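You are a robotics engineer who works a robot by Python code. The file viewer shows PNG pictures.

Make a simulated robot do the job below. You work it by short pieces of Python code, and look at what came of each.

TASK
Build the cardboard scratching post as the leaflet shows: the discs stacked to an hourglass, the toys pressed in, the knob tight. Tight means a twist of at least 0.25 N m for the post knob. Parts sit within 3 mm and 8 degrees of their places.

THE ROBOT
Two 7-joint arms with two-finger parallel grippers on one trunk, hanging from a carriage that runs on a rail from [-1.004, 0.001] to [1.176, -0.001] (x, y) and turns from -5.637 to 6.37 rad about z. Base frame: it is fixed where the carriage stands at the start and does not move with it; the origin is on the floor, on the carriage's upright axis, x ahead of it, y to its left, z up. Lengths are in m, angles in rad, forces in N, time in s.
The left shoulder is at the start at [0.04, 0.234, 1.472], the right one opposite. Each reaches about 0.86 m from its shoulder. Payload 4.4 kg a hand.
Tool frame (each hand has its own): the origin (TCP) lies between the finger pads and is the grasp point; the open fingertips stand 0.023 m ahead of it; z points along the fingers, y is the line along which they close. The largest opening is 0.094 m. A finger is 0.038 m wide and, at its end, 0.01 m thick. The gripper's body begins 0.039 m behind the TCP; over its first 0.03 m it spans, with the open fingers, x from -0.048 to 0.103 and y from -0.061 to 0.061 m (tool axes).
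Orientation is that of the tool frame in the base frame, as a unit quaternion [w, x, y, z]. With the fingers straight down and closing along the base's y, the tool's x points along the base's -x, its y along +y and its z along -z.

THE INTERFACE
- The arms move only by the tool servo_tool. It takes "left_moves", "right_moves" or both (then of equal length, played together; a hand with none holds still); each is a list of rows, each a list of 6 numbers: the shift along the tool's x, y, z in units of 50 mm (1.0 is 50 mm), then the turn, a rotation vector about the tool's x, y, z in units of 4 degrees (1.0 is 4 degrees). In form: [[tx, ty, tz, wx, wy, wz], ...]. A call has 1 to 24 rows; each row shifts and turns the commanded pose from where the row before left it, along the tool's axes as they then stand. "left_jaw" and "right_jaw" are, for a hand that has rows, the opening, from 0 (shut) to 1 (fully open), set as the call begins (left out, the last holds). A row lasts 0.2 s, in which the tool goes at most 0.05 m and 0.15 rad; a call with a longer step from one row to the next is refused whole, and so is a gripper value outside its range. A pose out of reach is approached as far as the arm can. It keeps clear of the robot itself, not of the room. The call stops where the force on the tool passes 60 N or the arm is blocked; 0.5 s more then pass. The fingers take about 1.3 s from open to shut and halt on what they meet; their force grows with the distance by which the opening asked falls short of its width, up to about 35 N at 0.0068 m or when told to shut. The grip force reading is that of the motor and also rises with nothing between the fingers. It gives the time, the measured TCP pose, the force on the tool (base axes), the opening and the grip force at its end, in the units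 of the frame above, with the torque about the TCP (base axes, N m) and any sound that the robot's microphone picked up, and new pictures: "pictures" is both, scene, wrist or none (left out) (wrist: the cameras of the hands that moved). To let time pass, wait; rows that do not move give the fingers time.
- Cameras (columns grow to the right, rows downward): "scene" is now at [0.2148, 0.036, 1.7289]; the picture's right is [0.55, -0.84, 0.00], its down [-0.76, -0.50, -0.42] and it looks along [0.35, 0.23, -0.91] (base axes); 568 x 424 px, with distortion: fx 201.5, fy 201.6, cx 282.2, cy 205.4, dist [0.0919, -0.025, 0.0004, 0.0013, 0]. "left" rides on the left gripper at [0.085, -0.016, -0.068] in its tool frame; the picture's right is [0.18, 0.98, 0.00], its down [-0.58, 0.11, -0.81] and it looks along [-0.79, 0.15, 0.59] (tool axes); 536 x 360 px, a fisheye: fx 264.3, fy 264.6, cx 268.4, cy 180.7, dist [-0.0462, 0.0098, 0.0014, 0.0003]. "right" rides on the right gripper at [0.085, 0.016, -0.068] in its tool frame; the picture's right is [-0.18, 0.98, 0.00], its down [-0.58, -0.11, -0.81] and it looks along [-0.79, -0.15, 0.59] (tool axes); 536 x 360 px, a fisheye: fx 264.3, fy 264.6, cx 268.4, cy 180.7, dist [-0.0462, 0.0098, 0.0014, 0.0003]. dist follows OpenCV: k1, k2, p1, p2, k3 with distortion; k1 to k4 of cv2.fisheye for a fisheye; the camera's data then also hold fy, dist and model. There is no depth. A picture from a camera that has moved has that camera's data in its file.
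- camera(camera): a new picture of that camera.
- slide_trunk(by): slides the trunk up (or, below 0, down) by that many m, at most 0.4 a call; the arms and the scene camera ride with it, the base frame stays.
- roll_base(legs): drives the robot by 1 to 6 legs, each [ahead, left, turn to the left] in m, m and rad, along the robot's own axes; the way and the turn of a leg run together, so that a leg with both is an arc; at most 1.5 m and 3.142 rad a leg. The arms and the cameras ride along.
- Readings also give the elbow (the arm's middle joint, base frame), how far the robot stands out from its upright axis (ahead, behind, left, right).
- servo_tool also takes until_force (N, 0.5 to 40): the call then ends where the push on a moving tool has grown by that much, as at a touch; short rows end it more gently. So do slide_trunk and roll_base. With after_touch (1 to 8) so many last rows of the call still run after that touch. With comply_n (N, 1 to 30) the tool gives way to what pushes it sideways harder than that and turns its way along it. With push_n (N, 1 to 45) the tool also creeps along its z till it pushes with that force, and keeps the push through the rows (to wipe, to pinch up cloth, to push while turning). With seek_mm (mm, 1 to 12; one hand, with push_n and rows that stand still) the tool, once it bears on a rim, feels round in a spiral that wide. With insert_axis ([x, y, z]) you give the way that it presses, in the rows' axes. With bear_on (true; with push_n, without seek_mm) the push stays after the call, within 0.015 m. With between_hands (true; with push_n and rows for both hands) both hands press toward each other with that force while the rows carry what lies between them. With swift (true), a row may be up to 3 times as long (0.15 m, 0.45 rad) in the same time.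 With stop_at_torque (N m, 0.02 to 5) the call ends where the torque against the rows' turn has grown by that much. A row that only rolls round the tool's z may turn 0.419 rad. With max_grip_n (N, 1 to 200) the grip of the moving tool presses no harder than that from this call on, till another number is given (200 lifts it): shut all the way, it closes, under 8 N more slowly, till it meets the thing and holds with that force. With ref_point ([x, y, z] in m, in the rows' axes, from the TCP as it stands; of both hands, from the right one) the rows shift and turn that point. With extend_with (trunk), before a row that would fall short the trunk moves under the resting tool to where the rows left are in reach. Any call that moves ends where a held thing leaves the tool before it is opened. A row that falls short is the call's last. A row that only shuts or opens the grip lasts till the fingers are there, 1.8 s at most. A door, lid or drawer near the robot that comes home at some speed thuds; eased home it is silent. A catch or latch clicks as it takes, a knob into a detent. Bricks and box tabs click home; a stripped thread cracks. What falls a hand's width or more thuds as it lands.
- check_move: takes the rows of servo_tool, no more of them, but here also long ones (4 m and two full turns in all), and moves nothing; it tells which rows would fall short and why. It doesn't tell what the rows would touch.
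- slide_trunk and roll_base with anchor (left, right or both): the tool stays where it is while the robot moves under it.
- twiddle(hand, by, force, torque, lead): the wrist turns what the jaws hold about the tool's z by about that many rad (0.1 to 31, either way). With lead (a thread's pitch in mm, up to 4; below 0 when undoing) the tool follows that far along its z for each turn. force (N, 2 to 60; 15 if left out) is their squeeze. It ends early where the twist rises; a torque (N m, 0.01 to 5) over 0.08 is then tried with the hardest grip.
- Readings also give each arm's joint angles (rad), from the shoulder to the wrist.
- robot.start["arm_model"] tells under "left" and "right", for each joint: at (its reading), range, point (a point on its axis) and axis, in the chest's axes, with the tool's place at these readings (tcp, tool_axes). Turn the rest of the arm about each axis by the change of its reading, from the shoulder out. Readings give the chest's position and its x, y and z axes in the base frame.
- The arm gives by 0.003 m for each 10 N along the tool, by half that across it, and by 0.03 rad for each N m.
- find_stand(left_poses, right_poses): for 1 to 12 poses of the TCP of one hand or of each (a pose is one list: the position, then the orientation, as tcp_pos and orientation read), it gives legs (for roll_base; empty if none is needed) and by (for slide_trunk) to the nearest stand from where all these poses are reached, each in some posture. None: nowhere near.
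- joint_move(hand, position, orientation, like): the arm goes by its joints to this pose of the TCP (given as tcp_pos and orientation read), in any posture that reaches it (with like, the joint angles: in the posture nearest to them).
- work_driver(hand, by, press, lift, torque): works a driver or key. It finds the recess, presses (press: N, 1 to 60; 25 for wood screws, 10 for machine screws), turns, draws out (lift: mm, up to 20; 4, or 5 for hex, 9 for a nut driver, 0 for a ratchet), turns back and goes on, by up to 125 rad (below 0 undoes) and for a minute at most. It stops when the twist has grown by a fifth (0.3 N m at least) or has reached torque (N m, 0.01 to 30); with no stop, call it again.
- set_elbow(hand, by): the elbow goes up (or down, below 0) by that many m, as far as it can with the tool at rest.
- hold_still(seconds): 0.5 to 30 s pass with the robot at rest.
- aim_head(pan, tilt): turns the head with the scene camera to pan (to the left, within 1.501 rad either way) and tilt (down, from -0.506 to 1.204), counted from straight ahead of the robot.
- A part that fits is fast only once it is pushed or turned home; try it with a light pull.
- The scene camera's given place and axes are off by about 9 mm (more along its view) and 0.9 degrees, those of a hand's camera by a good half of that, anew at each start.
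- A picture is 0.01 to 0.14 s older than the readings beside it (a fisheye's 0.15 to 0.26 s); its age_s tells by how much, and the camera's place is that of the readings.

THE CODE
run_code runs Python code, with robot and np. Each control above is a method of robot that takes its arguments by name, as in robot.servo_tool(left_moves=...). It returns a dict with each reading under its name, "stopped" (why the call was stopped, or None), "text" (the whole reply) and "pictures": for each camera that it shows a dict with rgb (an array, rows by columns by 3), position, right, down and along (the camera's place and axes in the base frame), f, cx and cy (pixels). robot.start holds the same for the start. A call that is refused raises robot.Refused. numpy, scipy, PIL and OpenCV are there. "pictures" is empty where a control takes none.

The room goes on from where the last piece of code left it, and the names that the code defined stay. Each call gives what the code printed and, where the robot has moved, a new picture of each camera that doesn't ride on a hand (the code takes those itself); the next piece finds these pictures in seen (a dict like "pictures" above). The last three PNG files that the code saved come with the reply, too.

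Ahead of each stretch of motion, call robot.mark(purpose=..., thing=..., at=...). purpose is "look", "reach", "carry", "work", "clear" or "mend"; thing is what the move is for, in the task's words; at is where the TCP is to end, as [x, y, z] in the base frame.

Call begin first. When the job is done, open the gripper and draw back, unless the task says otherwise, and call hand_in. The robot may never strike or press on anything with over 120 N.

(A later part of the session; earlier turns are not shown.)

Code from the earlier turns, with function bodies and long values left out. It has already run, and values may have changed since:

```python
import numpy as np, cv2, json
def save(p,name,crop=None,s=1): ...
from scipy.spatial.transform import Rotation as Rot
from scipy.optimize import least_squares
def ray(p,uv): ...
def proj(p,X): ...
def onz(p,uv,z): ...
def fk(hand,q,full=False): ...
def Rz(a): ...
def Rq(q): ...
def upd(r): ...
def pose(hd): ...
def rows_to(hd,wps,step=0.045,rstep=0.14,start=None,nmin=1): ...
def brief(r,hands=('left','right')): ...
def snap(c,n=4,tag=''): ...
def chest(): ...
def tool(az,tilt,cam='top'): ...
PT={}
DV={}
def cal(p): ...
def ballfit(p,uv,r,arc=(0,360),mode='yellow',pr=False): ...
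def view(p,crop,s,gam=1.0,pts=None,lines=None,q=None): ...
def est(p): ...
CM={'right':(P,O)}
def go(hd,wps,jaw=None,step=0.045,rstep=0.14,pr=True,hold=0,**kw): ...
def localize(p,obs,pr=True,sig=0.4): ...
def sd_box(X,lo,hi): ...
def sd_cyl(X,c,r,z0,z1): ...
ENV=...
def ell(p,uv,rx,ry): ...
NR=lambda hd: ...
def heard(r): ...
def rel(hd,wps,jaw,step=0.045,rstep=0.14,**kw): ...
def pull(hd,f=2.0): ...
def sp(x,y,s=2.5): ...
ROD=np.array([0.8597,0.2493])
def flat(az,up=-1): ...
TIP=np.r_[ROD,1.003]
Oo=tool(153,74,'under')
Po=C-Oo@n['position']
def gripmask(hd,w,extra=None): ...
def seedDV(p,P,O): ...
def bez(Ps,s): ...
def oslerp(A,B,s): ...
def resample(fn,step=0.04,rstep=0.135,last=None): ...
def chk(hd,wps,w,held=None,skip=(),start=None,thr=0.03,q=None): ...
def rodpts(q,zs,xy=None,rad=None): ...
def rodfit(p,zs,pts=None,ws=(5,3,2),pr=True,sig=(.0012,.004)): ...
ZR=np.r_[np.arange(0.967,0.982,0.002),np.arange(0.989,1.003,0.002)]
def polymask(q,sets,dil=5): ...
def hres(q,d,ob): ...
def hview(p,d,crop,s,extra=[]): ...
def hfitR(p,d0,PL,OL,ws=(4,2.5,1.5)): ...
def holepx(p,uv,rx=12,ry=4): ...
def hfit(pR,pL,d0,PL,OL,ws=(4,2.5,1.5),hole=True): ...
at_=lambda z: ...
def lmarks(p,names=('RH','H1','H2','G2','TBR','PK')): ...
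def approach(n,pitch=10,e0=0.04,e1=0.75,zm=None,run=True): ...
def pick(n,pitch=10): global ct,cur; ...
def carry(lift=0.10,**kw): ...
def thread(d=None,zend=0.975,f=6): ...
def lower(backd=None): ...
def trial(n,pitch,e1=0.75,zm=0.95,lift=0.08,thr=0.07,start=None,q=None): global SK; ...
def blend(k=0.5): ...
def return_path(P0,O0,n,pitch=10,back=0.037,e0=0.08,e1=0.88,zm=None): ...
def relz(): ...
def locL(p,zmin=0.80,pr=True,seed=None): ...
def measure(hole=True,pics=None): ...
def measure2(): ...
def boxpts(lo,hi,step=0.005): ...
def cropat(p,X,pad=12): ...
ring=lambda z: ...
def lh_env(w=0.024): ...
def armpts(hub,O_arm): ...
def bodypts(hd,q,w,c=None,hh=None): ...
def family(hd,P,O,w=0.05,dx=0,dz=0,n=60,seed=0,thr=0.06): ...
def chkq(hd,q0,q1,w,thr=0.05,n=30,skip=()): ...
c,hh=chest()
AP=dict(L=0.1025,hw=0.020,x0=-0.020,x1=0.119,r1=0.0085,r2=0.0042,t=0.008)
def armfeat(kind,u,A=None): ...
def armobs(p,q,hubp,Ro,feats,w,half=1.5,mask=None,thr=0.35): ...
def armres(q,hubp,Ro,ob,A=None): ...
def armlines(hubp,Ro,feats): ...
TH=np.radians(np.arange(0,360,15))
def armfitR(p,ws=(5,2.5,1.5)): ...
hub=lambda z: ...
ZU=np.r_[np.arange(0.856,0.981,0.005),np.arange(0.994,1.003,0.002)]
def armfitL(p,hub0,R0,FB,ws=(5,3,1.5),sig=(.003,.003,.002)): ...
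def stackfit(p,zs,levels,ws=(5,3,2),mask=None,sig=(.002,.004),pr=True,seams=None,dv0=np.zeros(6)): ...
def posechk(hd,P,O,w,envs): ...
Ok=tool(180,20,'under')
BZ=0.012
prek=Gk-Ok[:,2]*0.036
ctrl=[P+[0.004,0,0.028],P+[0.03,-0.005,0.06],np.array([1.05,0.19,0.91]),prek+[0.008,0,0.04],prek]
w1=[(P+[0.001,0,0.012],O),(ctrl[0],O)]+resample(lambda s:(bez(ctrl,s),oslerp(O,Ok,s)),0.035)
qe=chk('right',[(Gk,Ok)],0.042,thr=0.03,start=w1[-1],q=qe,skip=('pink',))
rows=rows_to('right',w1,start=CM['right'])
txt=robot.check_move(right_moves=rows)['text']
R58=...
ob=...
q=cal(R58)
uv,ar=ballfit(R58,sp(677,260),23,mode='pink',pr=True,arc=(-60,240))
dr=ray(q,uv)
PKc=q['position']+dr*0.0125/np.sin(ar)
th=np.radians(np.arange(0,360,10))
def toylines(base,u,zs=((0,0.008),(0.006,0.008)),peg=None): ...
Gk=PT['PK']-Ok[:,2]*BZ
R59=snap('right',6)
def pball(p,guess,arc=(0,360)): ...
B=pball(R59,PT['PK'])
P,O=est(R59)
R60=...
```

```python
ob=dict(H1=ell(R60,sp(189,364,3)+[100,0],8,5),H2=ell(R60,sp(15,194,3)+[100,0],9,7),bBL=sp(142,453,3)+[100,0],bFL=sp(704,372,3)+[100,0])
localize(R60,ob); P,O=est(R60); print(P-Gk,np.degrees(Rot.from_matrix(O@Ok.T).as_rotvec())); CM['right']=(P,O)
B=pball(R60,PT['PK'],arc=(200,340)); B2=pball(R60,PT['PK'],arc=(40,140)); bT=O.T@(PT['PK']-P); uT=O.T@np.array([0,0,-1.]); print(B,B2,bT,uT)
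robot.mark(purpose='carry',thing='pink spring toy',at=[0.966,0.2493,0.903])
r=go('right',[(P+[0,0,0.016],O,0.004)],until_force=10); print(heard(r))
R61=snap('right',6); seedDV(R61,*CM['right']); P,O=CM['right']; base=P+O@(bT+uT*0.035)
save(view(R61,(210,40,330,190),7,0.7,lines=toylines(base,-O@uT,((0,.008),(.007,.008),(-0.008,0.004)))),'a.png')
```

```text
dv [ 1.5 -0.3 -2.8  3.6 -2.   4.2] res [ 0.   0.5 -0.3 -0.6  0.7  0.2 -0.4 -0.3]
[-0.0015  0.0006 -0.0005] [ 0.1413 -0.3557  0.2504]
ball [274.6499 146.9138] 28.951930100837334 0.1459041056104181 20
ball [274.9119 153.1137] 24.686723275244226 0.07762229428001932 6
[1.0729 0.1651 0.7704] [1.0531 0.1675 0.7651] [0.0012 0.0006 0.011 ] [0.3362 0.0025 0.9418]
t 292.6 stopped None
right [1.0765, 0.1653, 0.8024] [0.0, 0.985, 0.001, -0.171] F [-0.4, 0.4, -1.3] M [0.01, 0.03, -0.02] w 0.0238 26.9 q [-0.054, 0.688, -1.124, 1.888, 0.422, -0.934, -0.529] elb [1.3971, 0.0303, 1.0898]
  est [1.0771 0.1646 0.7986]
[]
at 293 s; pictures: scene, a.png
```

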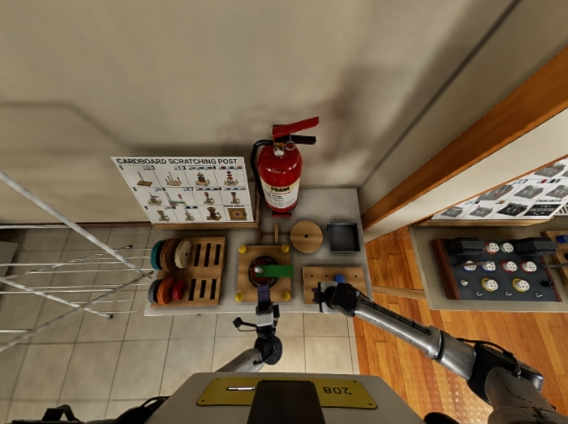

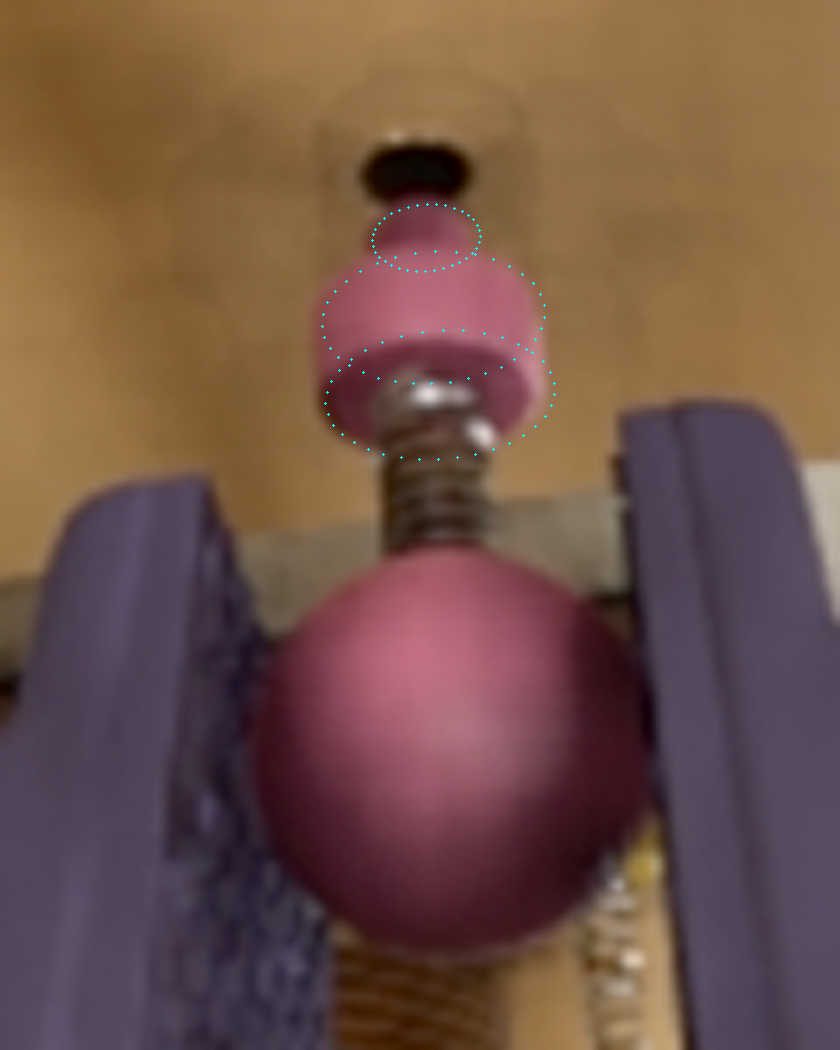

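```python
bT[1]=0.0001; PEG=0.0098; ZA=0.8567; HOLE=np.r_[ROD+[0.1021,-0.0008],ZA]
def go2(lw,rw,lj=None,rj=None,hold=0,**kw):
    a=rows_to('left',lw,0.049,0.149,start=CM['left']); b_=rows_to('right',rw,0.049,0.149,start=CM['right']); n=max(len(a),len(b_))+hold
    k=dict(left_moves=a+[[0.]*6]*(n-len(a)),right_moves=b_+[[0.]*6]*(n-len(b_)))
    if lj is not None: k['left_jaw']=lj/0.094
    if rj is not None: k['right_jaw']=rj/0.094
    if kw.pop('check',False): return robot.check_move(left_moves=k['left_moves'],right_moves=k['right_moves'])['text']
    r=upd(robot.servo_tool(**k,**kw)); brief(r); print(heard(r))
    if not r['stopped']: CM['left']=(np.array(lw[-1][0]),lw[-1][1]); CM['right']=(np.array(rw[-1][0]),rw[-1][1])
    else: CM['left']=pose('left'); CM['right']=pose('right')
    return r
P,O=CM['right']; hov=HOLE+[0,0,0.035+PEG+0.006]-O@bT
ctrl=[P,P+[-0.005,0.005,0.09],hov+[0.05,-0.03,0.035],hov+[0.003,0,0.02],hov]
rw=resample(lambda s:(bez(ctrl,s),O),0.028)
Ht=np.array([np.r_[bT+uT*z,r_] for z,r_ in((0,.013),(0.031,.008),(0.041,.004))])
chk('right',rw,0.024,Ht,skip=('pink',),thr=0.03)
Pl,Ol=CM['left']; O90=flat(90,1); PH=np.array([ROD[0]-0.001,ROD[1]-0.008-0.0035-0.023,0.880])
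ctrl=[Pl,Pl+[0,0.002,0.022],PH+[0,-0.012,0.003],PH]; lw=[(bez(ctrl,s),oslerp(Ol,O90,s)) for s in np.linspace(0,1,8)[1:]]
chk('left',lw,0.004,skip=('rhand',),thr=0.02)
print(go2(lw,rw,check=True)[:200])
r=go2(lw,rw,lj=0.0,hold=1)
L25=snap('left',6); R62=snap('right',6); seedDV(L25,*CM['left']); seedDV(R62,*CM['right'])
save(view(L25,(0,0,536,240),2.5,0.7,lines=[rodpts(cal(L25),ZU)]),'a.png'); save(view(R62,(100,0,420,240),4,0.7,lines=[rodpts(cal(R62),ZU)]),'b.png')
```

```text
8 wps; margin 0.34 (J4) minJ2 0.43 min|J6| 0.93 q [ 0.17  0.43 -1.1   2.04  0.49 -1.4  -0.42] {'board': '0.015 held @0', 'garm': '-0.002 held @7'}
7 wps; margin 0.65 (J2) minJ2 0.25 min|J6| 1.15 q [-0.36  0.35 -0.99  1.59 -1.93 -1.15  0.51] {'stack': '0.012 finger @0', 'garm': '0.004 finger @6', 'rod': '0.004 finger @6'}
every row is in reach
t 294.8 stopped None
left [0.8607, 0.2146, 0.8827] [0.005, -0.007, 0.706, 0.708] F [0.2, -0.1, -0.5] M [-0.01, 0.01, 0.01] w 0.0 27.5 q [-0.367, 0.344, -0.993, 1.595, -1.932, -1.155, 0.517] elb [0.6114, -0.0724, 1.0545]
right [0.9639, 0.2501, 0.9216] [0.0, 0.985, 0.001, -0.171] F [-0.1, -0.6, -0.1] M [-0.05, 0.01, 0.0] w 0.0238 26.9 q [0.169, 0.426, -1.089, 2.046, 0.49, -1.412, -0.422] elb [1.3115, 0.1052, 1.0478]
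[]
at 295 s; pictures: scene, a.png, b.png
```

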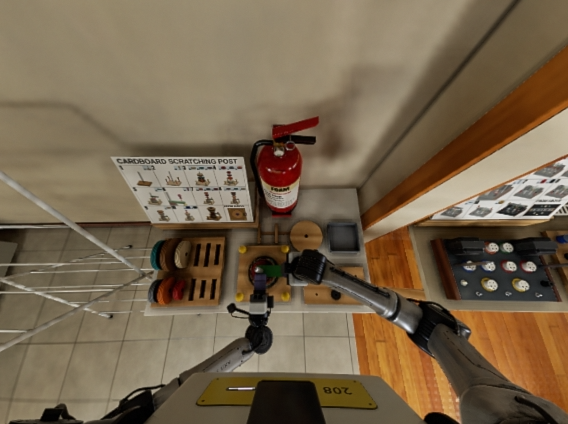

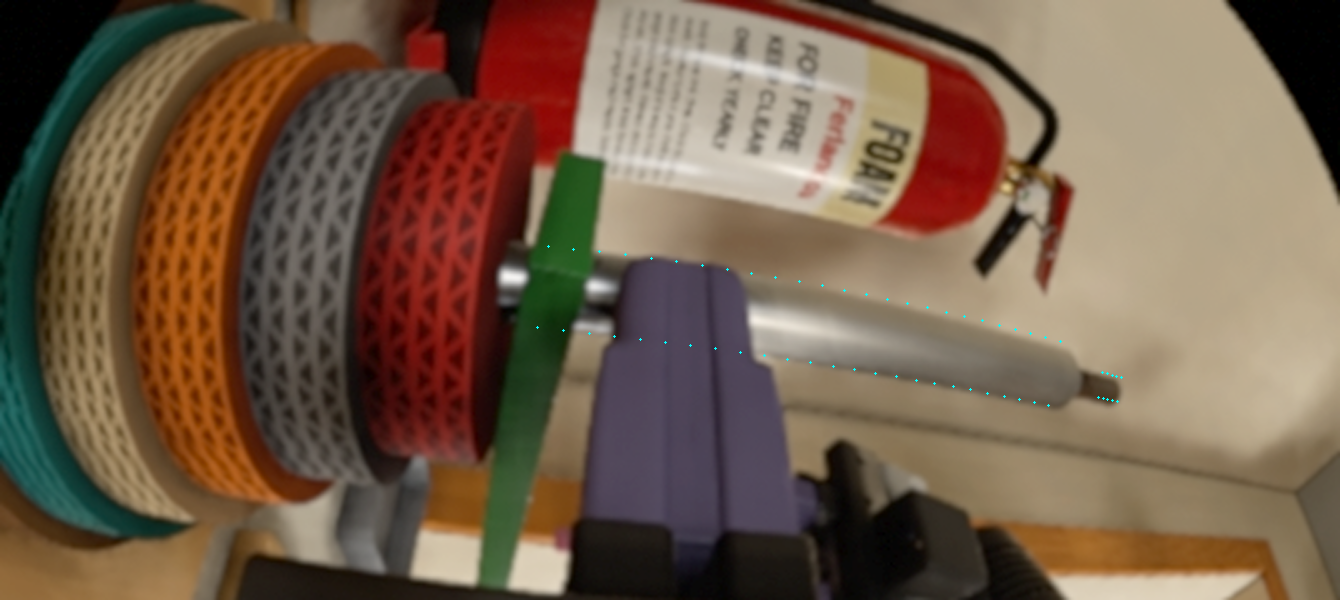

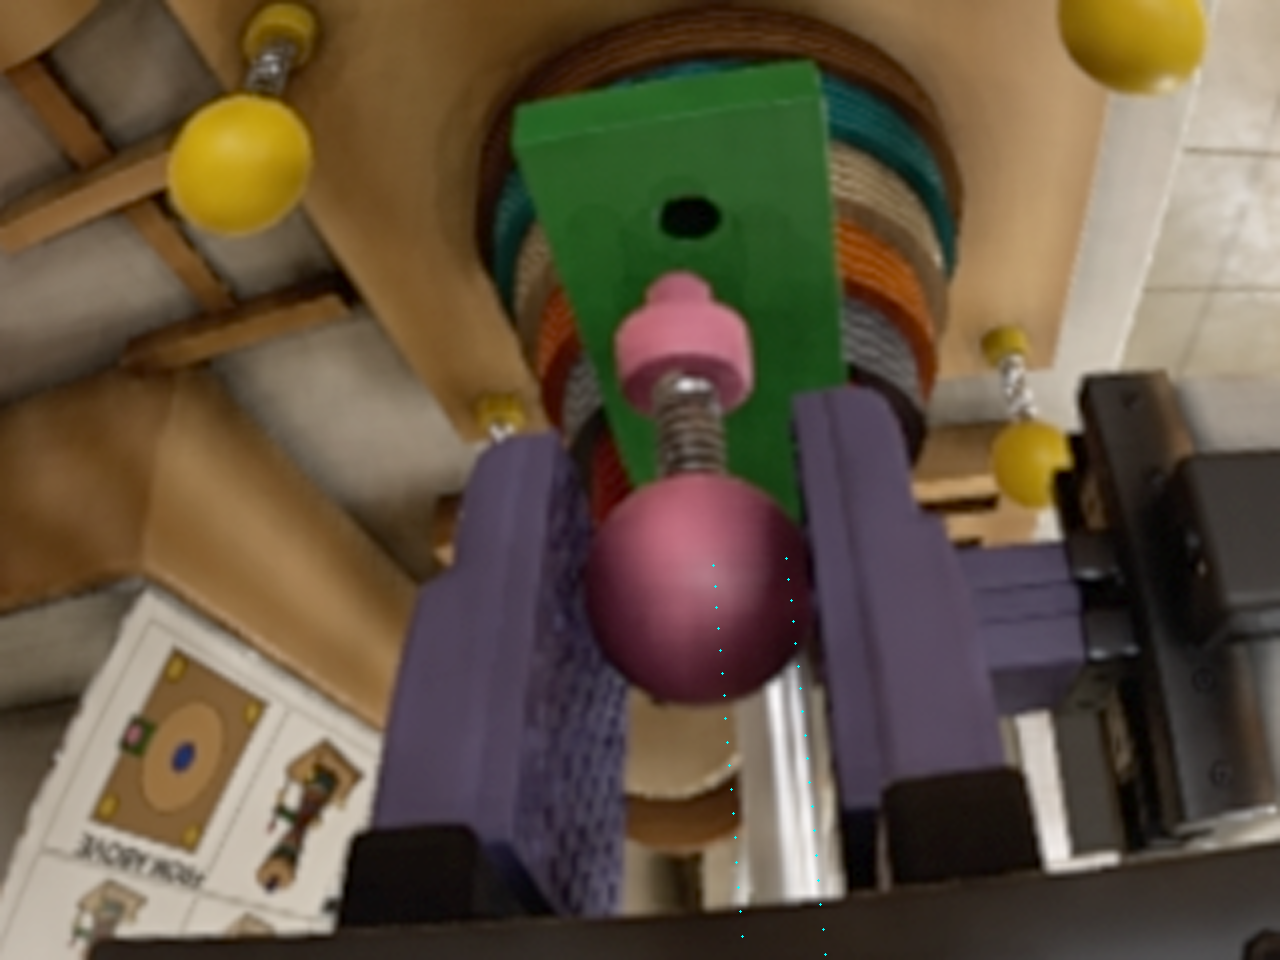

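```python
Pl,Ol=CM['left']
robot.mark(purpose='work',thing='green arm',at=list(map(float,Pl+[0,0,-0.014])))
r=go('left',[(Pl+[0,0,-0.009],Ol,0.0045),(Pl+[0,0,-0.019],Ol,0.002)],until_force=5); print(heard(r))
if r['stopped']: r=go('left',[(CM['left'][0]+[0,0,-0.0015],Ol,0.001)],hold=2)
L26=snap('left',6); R63=snap('right',6); seedDV(L26,*CM['left']); seedDV(R63,*CM['right'])
save(view(L26,(60,0,400,240),3.5,0.7),'a.png'); save(view(R63,(100,0,420,240),4,0.7),'b.png')
```

```text
t 296.4 stopped stopped in row 6 (left hand): the force on the tool changed by as much as was asked; the commanded pose now lies on the row's line, as far along as the tool got
left [0.86, 0.2153, 0.8716] [0.005, -0.006, 0.706, 0.708] F [0.9, -0.7, 1.6] M [0.03, 0.03, 0.05] w 0.0 26.9 q [-0.351, 0.332, -0.998, 1.545, -1.943, -1.169, 0.55] elb [0.6156, -0.0637, 1.0501]
  est [0.858  0.2155 0.8689]
[]
t 297.3 stopped None
left [0.8599, 0.2153, 0.8714] [0.005, -0.006, 0.705, 0.709] F [0.0, -0.9, 4.1] M [0.07, 0.06, -0.01] w 0.0 27.2 q [-0.351, 0.332, -0.998, 1.543, -1.944, -1.169, 0.552] elb [0.6156, -0.0637, 1.0501]
  est [0.858  0.2155 0.8674]
at 297 s; pictures: scene, a.png, b.png
```

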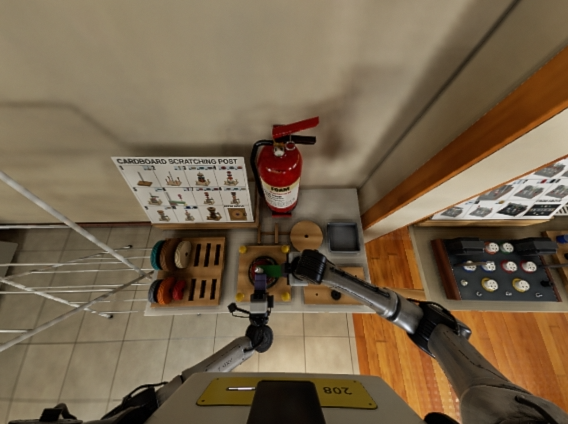

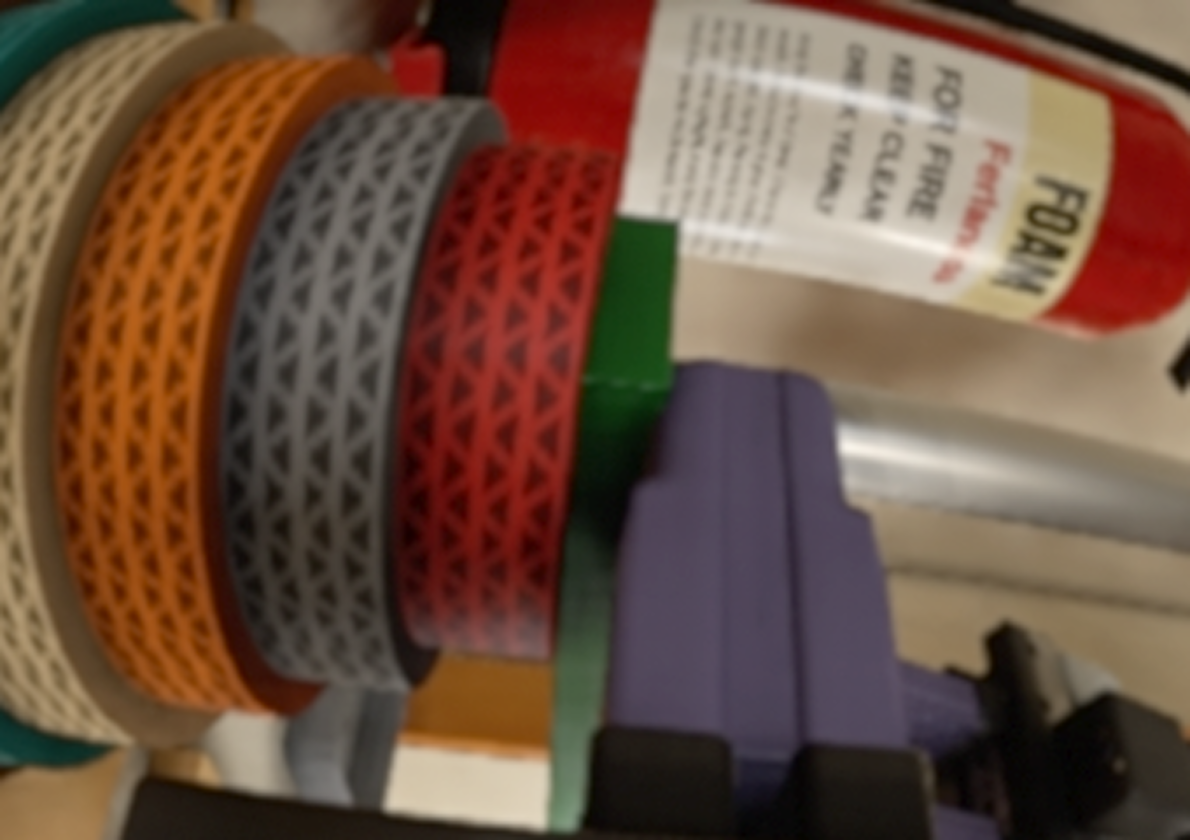

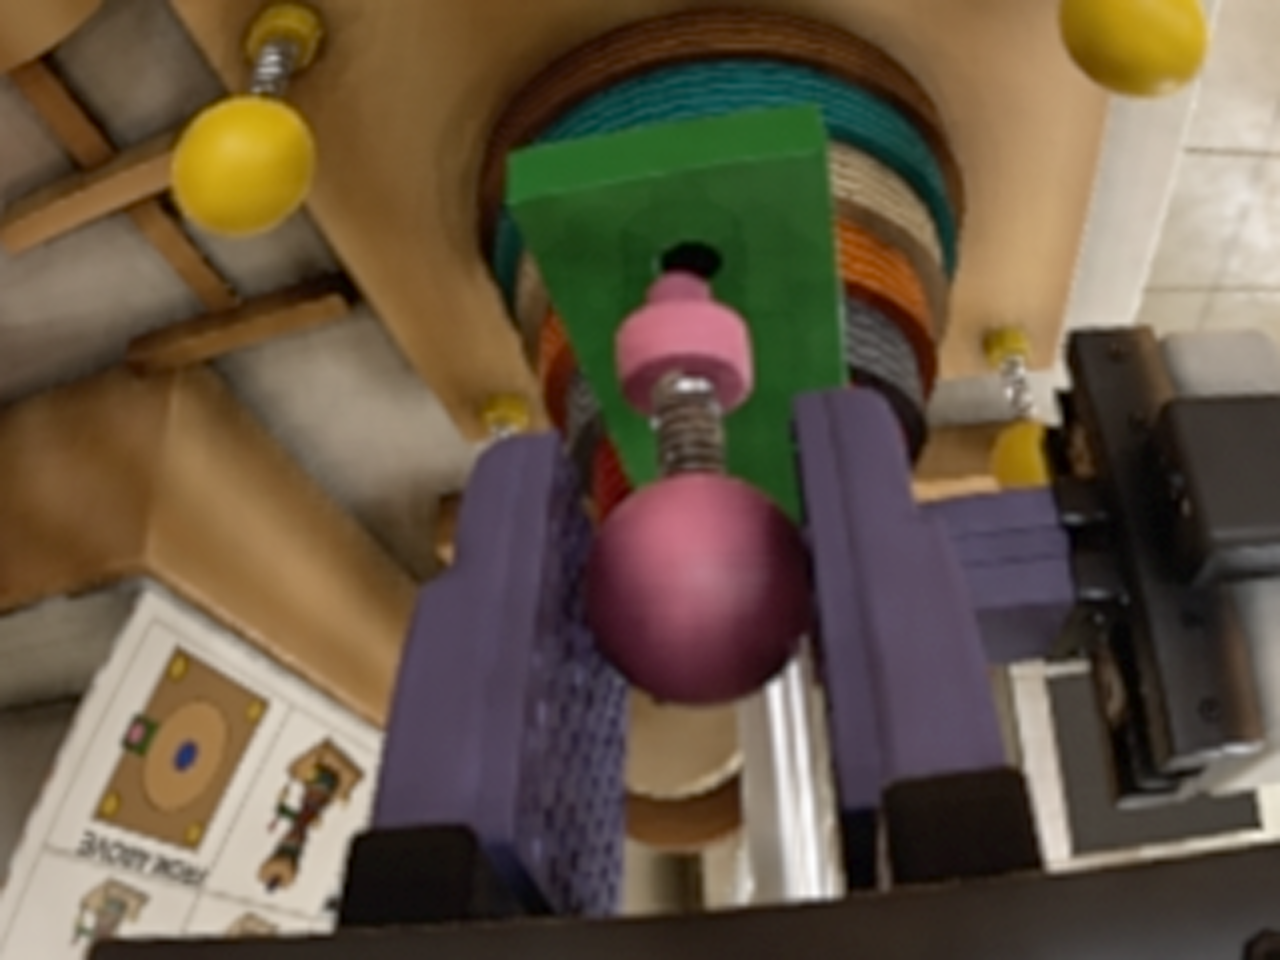

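```python
r=go('left',[(CM['left'][0]+[0,0,-0.003],CM['left'][1],0.0015)],hold=2)
R64=snap('right',8); seedDV(R64,*CM['right'])
def armrel(p,pr=True):
    o=np.array([100,0]); q=cal(p)
    ob=dict(TBR=ballfit(p,proj(q,PT['TBR']),18)[0],TFL=ballfit(p,proj(q,PT['TFL']),10.5,arc=(90,270))[0] ,TFR=ballfit(p,proj(q,PT['TFR']),18.5,arc=(0,180))[0])
    localize(p,ob,pr); stackfit(p,np.arange(0.935,0.97,0.004),[0,1,2],ws=(3,2),dv0=DV[p['id']].copy(),sig=(.0005,.001),pr=pr)
    q=cal(p); P,O=est(p)
    m=polymask(q,[np.vstack(toylines(P+O@(bT+uT*0.035),-O@uT,((0,.008),(.007,.008),(-PEG,0.004))))],5)|gripmask('right',0.025)
    F={'h2':TH,'y+':np.arange(0.055,.116,.003),'y-':np.arange(0.04,.116,.003),'x1':np.arange(-.016,.017,.003),'x1b':np.arange(-.016,.017,.003)}
    x=np.zeros(6); h0=np.r_[ROD,ZA]
    for w in(6,3,1.5):
        ob=armobs(p,q,h0+x[:3],Rot.from_rotvec(x[3:]).as_matrix(),F,w,mask=m,thr=0.25)
        s=least_squares(lambda x:np.r_[armres(q,h0+x[:3],Rot.from_rotvec(x[3:]).as_matrix(),ob)/0.5,x/np.array([.0015,.001,.0015,.006,.008,.03])],x,loss='soft_l1',x_scale=0.001); x=s.x
    Rr=Rot.from_rotvec(x[3:]).as_matrix(); H_=h0+x[:3]+Rr@[AP['L'],0,0]; tip=P+O@(bT+uT*(0.035+PEG))
    print('arm',np.round(x[:3]*1000,1),np.round(np.degrees(x[3:]),2),'hole',np.round(H_,4),'tip-hole',np.round((tip-H_)*1000,1),'axis',np.round(O@uT,3),len(ob),np.median(np.abs(s.fun)))
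    save(view(p,(210,10,330,130),8,0.7,lines=armlines(h0+x[:3],Rr,F)+toylines(P+O@(bT+uT*0.035),-O@uT,((0,.008),(.007,.008),(-PEG,0.0036)))),'a.png')
    return P,O,H_,tip
P,O,H_,tip=armrel(R64); print(P-pose('right')[0])
```

```text
t 298.2 stopped None
left [0.8616, 0.2155, 0.8697] [0.004, -0.005, 0.702, 0.712] F [-0.8, -2.2, 13.8] M [0.21, 0.24, 0.01] w 0.0 27.2 q [-0.347, 0.328, -1.0, 1.532, -1.953, -1.176, 0.555] elb [0.6185, -0.064, 1.0512]
  est [0.858  0.2155 0.8644]
dv [ 3.4  0.8  0.1 -3.9  8.5  5.2] res [-0.2 -0.4  0.9  1.  -0.5 -0.4]
stackfit [ 2.7  1.2  0.1 -4.   8.6  5. ] 1 [40, 34, 34] 0.30682112733955574 [-0.]
arm [-1.8  1.1  2.6] [ 0.22  0.1  -0.02] hole [0.9601 0.2504 0.8591] tip-hole [2.2 1.2 6. ] axis [-0.012 -0.006 -1.   ] 60 0.3659712422538034
[ 0.002   0.0021 -0.0008]
at 298 s; pictures: scene, a.png
```

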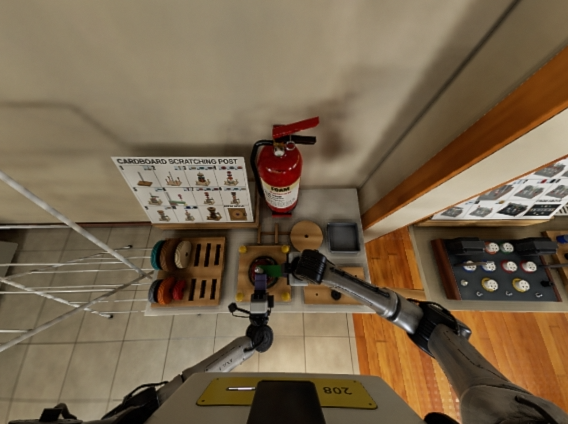

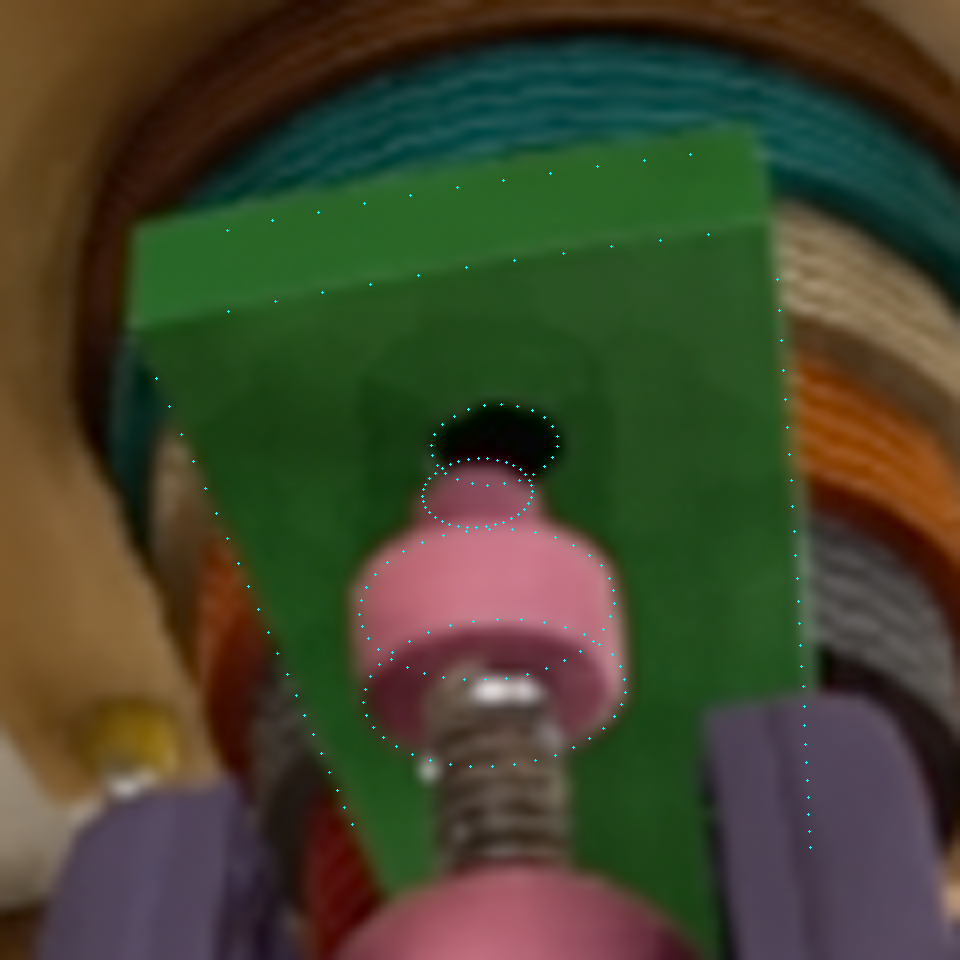

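```python
AP['t']=0.010; ZA=0.8587
def locboard(p,init):
    q=cal(p); ob={}
    for k,(rx,ry) in dict(H1=(8,5),H2=(9,7),RH=(8,4)).items():
        u=proj(q,PT[k])
        if 12<u[0]<520 and u[1]>8: ob[k]=ell(p,ell(p,u,rx+2,ry+2),rx,ry)
    for k,r_ in dict(TBR=13,TFR=15.5).items():
        u=proj(q,PT[k])
        if u[1]<200 and not gripmask('right',0.025)[int(u[1]),int(u[0])]: ob[k]=ballfit(p,u,r_)[0]
    ob.update(init); localize(p,ob); print(list(ob)); return est(p)
save(view(R61,(0,0,536,240),2.5,0.7,pts={k:PT[k] for k in('H1','H2','bFL','bBL','RH','TBR','TFR','BR')}),'b.png')
P1,O1=locboard(R61,{}); P0_,O0_=locboard(R60,{}); print(P1-P0_, P0_-Gk)
hp=np.array([210,40])+sp(416,174,7); hp=ell(R61,hp,9,5.5); HB=onz(cal(R61),hp,0.737); print(hp,HB)
print('toy base in tool from grasp pose',O0_.T@(HB-P0_),'model',bT+uT*0.035)
P,O,H_,tip=armrel(R64)
```

```text
dv [ 1.3 -0.8 -2.1 -4.6 -3.5 -1.7] res [-0.   0.   0.  -0.1 -0.  -0.1]
['H1', 'H2', 'RH']
dv [ 1.9 -1.3 -1.3 -2.9 -2.1 -3.2] res [ 0.2  0.1 -0.  -0.2 -0.2 -0.1]
['H1', 'H2', 'RH']
[ 0.0002 -0.0005  0.0142] [-0.001   0.0002  0.0009]
[269.0413  64.4103] [1.0746 0.1631 0.737 ]
toy base in tool from grasp pose [0.013  0.001  0.0453] model [0.013  0.0002 0.044 ]
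dv [ 3.8  1.   0.2 -4.9  9.7  7. ] res [-0.3 -0.5  1.3  1.1 -0.7 -0.3]
stackfit [ 3.2  1.7  0.2 -4.9  9.9  6.8] 1 [40, 34, 34] 0.32750437197743726 [-0.]
arm [-1.   1.2  0.5] [ 0.16 -0.19  0.06] hole [0.9608 0.2506 0.8595] tip-hole [1.8 1.3 5.8] axis [-0.013 -0.007 -1.   ] 71 0.41584669902589927
at 298 s; pictures: b.png, a.png
```

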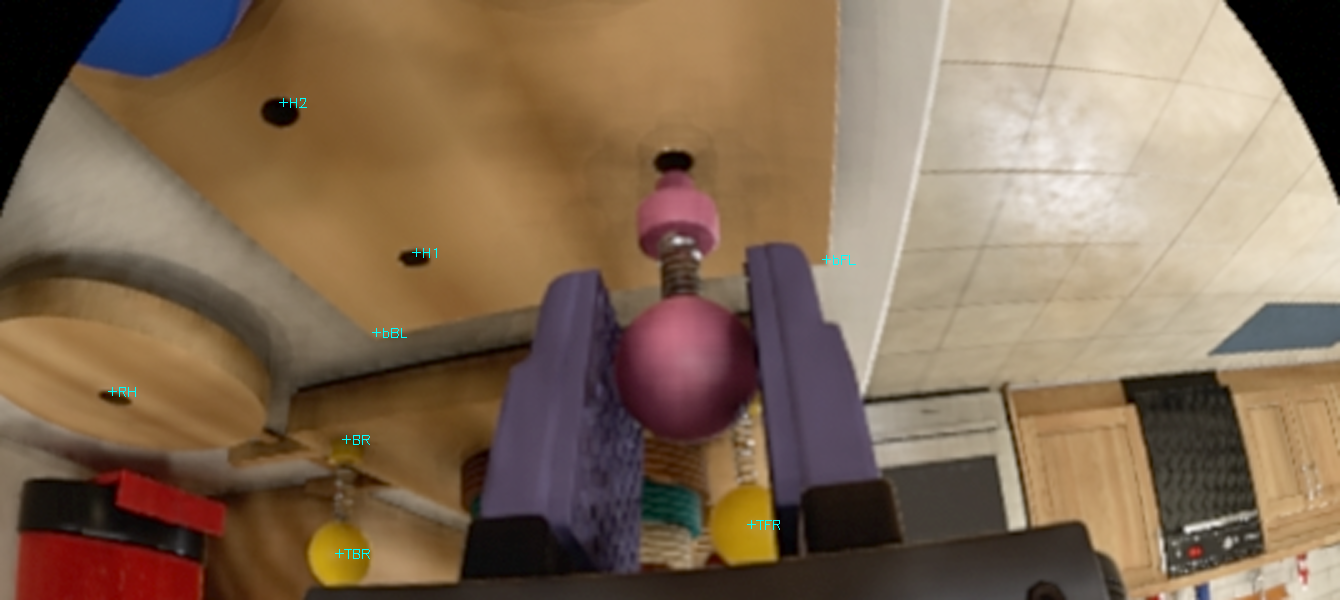

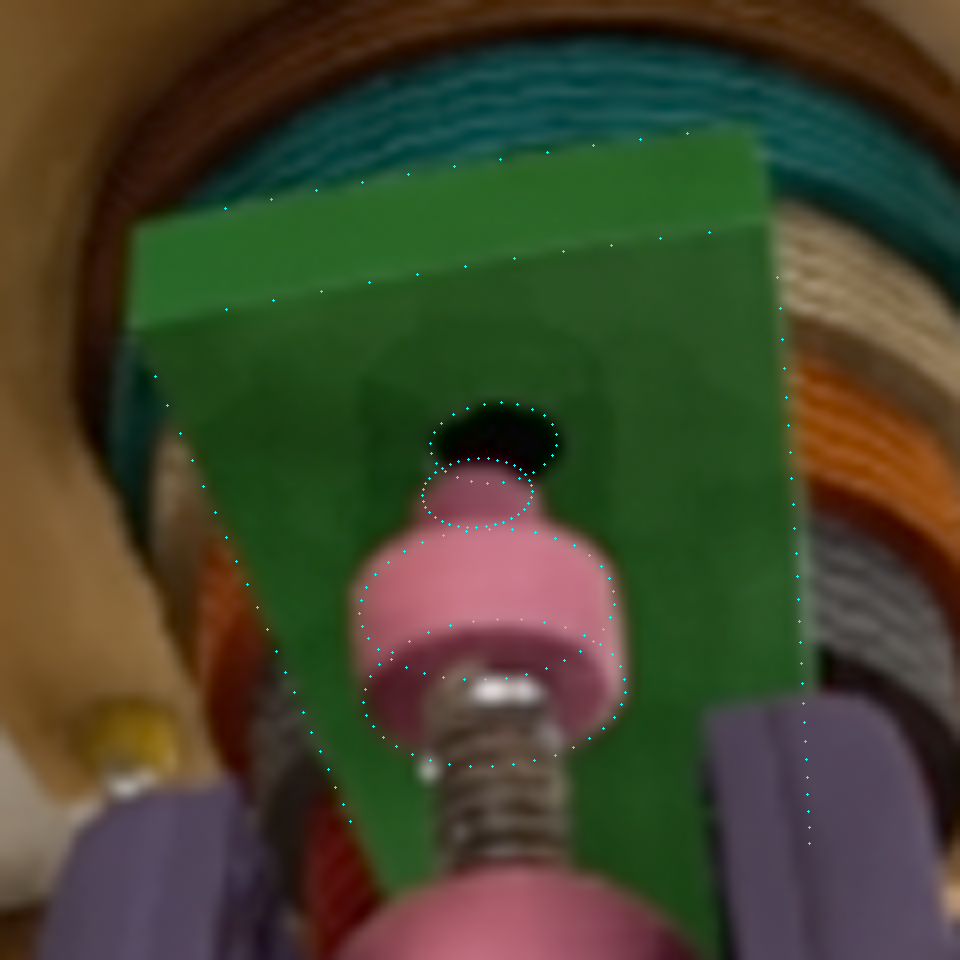

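```python
CM['right']=(P,O); sh=np.array([-0.002,-0.0014,0])
robot.mark(purpose='work',thing='pink spring toy',at=list(map(float,P+sh+[0,0,-0.016])))
r=go('right',[(P+sh+[0,0,-0.003],O,0.002),(P+sh+[0,0,-0.0215],O,0.00125)],until_force=7); print(heard(r)); print(r['left_wrist_force'],CM['right'][0]-P)
R65=snap('right',6); seedDV(R65,*CM['right']); L27=snap('left',4)
save(view(R65,(200,20,340,160),7,0.7),'a.png'); save(view(L27,(60,0,400,240),3,0.7),'b.png')
```

```text
t 301.5 stopped stopped in row 14 (right hand): the force on the tool changed by as much as was asked; the commanded pose now lies on the row's line, as far along as the tool got
right [0.9622, 0.2505, 0.907] [-0.002, 0.985, 0.0, -0.172] F [3.1, 0.2, 1.5] M [0.04, 0.05, 0.0] w 0.0238 26.9 q [0.161, 0.422, -1.098, 2.007, 0.476, -1.375, -0.433] elb [1.314, 0.1034, 1.0495]
  est [0.9646 0.2528 0.9064]
['heard: snap']
[-1.2, -0.6, 1.8] [-0.0013  0.0005 -0.0144]
at 301 s; pictures: scene, a.png, b.png
```

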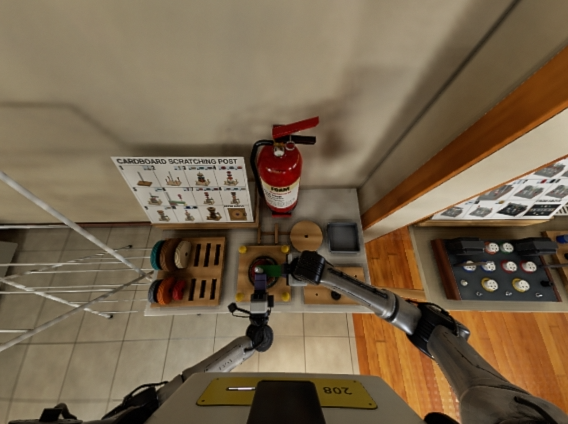

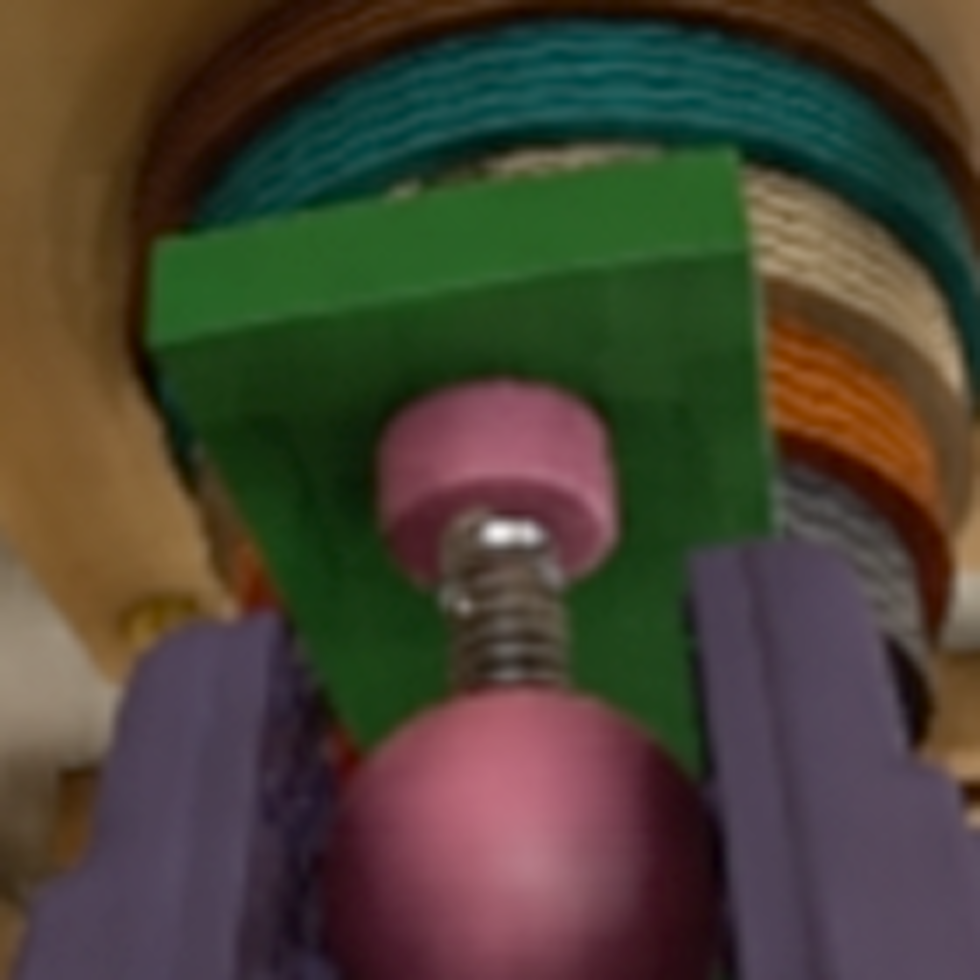

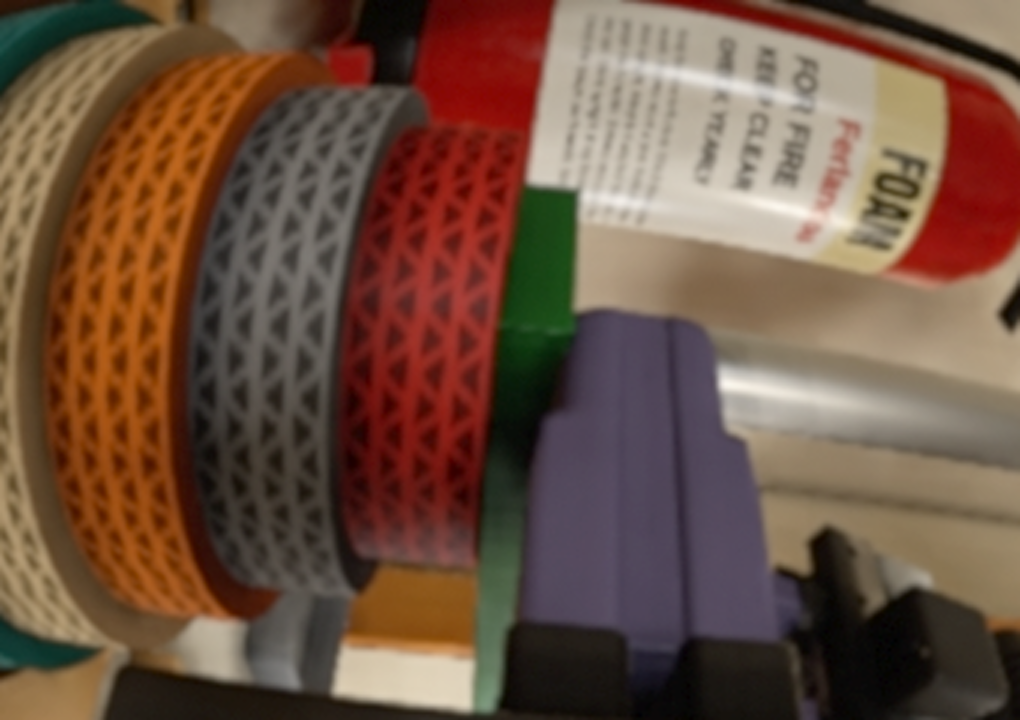

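```python
Pl,Ol=CM['left']; P,O=CM['right']
r=go2([(Pl+[0,0,-0.003],Ol,0.0015)],[(P+[0.0009,0,0.0003],O,0.0005)],hold=1)
R66=snap('right',4)
r=pull('right'); print(r['left_wrist_force'])
R67=snap('right',6); seedDV(R67,*CM['right'])
save(np.hstack([view(R66,(200,20,340,160),4.5,0.7),view(R67,(200,20,340,160),4.5,0.7)]),'a.png')
```

```text
t 302.1 stopped None
left [0.8609, 0.2149, 0.8698] [0.001, -0.005, 0.7, 0.714] F [-0.5, -3.4, 15.4] M [0.17, 0.15, -0.08] w 0.0 27.3 q [-0.346, 0.325, -1.002, 1.525, -1.96, -1.185, 0.559] elb [0.6171, -0.0613, 1.0482]
right [0.9622, 0.2502, 0.9071] [-0.003, 0.985, 0.001, -0.172] F [0.7, 0.8, 0.1] M [0.18, 0.02, -0.04] w 0.0238 26.7 q [0.159, 0.424, -1.098, 2.009, 0.471, -1.374, -0.431] elb [1.3104, 0.1009, 1.0495]
[]
t 303.7 stopped stopped in row 5 (right hand): the force on the tool changed by as much as was asked; the commanded pose now lies on the row's line, as far along as the tool got
right [0.963, 0.2496, 0.9078] [-0.003, 0.985, 0.001, -0.172] F [0.4, 0.2, -0.1] M [0.06, 0.0, 0.02] w 0.0238 27.3 q [0.159, 0.422, -1.098, 2.011, 0.471, -1.375, -0.431] elb [1.3117, 0.1078, 1.0523]
  est [0.9663 0.2522 0.9074]
[]
[0.2, 0.0, 2.3]
at 304 s; pictures: scene, a.png
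```

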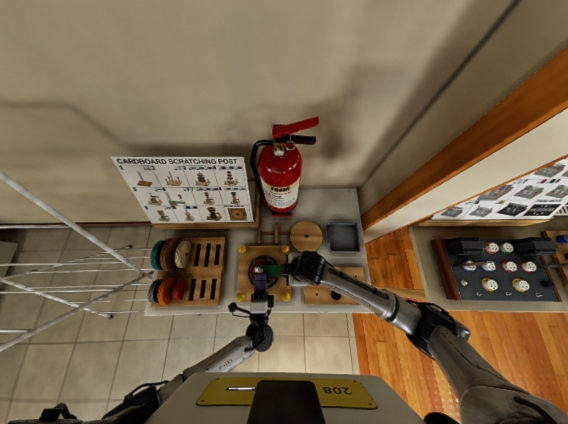

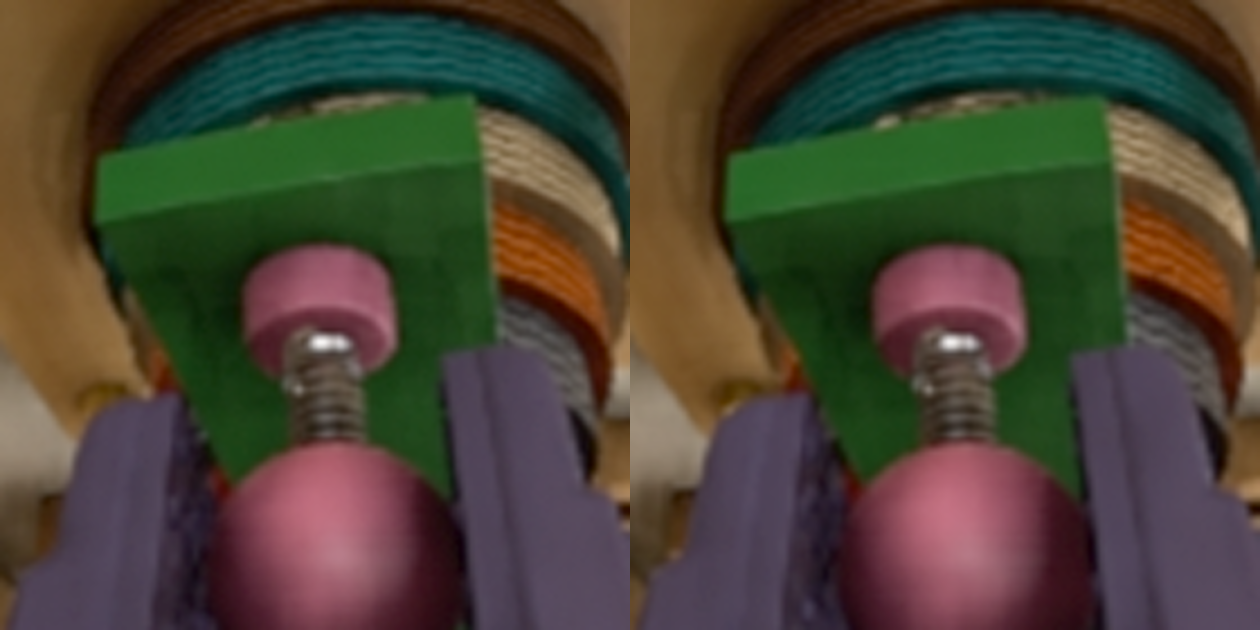

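```python
ENV['garm']=lambda X:sd_box(X,[0.839,0.229,0.838],[0.98,0.27,0.866])
ENV['pink']=lambda X:np.minimum(np.linalg.norm(X-[0.9645,0.2493,0.890],axis=1)-0.018,sd_cyl(X,[0.962,0.2493],0.009,0.85,0.89))
lh_env(0.0); P,O=CM['right']
for az_,tl_ in((153,74),(140,74),(130,72)):
    Oo_=tool(az_,tl_,'under'); a=np.radians(az_+7); C=TIP+np.array([-0.232*np.cos(a),-0.232*np.sin(a),-0.034]); Po_=C-Oo_@NR('right')['position']
    P1=P-O[:,2]*0.03; ctrl=[P1,P1+[0.02,-0.005,0.04],Po_+[0.01,-0.01,-0.02],Po_]
    w1=[(P-O[:,2]*0.012,O),(P1,O)]+resample(lambda s:(bez(ctrl,s),oslerp(O,Oo_,s)),0.035)
    qe=chk('right',w1,0.042,thr=0.05); print(Po_,Rz(hh)@fk('right',qe,True)[2][3]+chest()[0])
```

```text
10 wps; margin 0.17 (J4) minJ2 0.42 min|J6| 0.30 q [-0.3   0.72 -0.8   2.31  0.59 -0.3  -0.38] {'pink': '0.001 finger @0', 'garm': '0.019 finger @0'}
[1.0032 0.2216 1.0323] [ 1.4101 -0.0339  1.1065]
11 wps; margin 0.13 (J4) minJ2 0.42 min|J6| 0.29 q [-0.58  0.54 -0.69  2.35  0.1  -0.29 -0.13] {'pink': '0.001 finger @0', 'garm': '0.019 finger @0'}
[0.9933 0.1901 1.0323] [ 1.3548 -0.1279  1.106 ]
12 wps; margin 0.13 (J4) minJ2 0.37 min|J6| 0.29 q [-0.75  0.37 -0.66  2.34 -0.25 -0.29  0.04] {'pink': '0.001 finger @0', 'garm': '0.019 finger @0'}
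[0.9796 0.1694 1.0291] [ 1.2953 -0.1903  1.1188]
at 304 s; pictures: none, as the robot has not moved
```

```python
P1=P-O[:,2]*0.03; ctrl=[P1,P1+[0.02,-0.005,0.04],Po+[0.01,-0.01,-0.02],Po]
w1=[(P-O[:,2]*0.012,O),(P1,O)]+resample(lambda s:(bez(ctrl,s),oslerp(O,Oo,s)),0.035)
print(robot.check_move(right_moves=rows_to('right',w1,start=CM['right']))['text'][:100])
robot.mark(purpose='clear',thing='pink spring toy',at=list(map(float,Po)))
r=rel('right',w1,0.042)
Pl,Ol=CM['left']; print(Pl)
robot.mark(purpose='clear',thing='green arm',at=list(map(float,Pl+[0,-0.035,0.016])))
r=go('left',[(Pl+[0,0,0.007],Ol,0.0035),(Pl+[0,-0.004,0.014],Ol),(Pl+[0,-0.032,0.016],Ol,0.016)],hold=1); print(heard(r))
R68=snap('right',8); L28=snap('left',6); S11=snap('scene',6); seedDV(L28,*CM['left'])
DV[R68['id']]=np.zeros(6); rodfit(R68,np.r_[np.arange(0.967,0.982,0.002),np.arange(0.989,1.003,0.002)],ws=(6,3,1.5),sig=(.0008,.002))
save(view(R68,(220,0,440,130),5,0.8,lines=[rodpts(cal(R68),ZR)]),'a.png'); save(view(L28,(0,0,536,240),2.5,0.8),'b.png'); save(view(S11,(60,170,330,350),4.5,0.8),'c.png')
```

```text
every row is in reach
t 306.7 stopped None
right [1.0001, 0.2186, 1.0342] [-0.145, 0.78, -0.19, -0.579] F [-0.3, -0.3, -0.7] M [-0.03, -0.02, 0.01] w 0.042 0.1 q [-0.311, 0.702, -0.801, 2.327, 0.511, -0.33, -0.321] elb [1.4034, -0.0384, 1.1037]
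[]
[0.858  0.2155 0.8614]
t 308.3 stopped None
left [0.8608, 0.1841, 0.8852] [0.002, -0.006, 0.698, 0.716] F [-0.4, 0.4, 0.2] M [-0.04, -0.02, 0.05] w 0.0 28.1 q [-0.407, 0.349, -1.021, 1.588, -1.986, -1.22, 0.531] elb [0.6065, -0.0853, 1.0598]
  est [0.858  0.1835 0.8774]
[]
rodfit dv [-0.2 -1.3  0.   0.  -0.   1.   7.8  3.4] 30 med 0.09 []
at 308 s; pictures: scene, a.png, b.png, c.png
```

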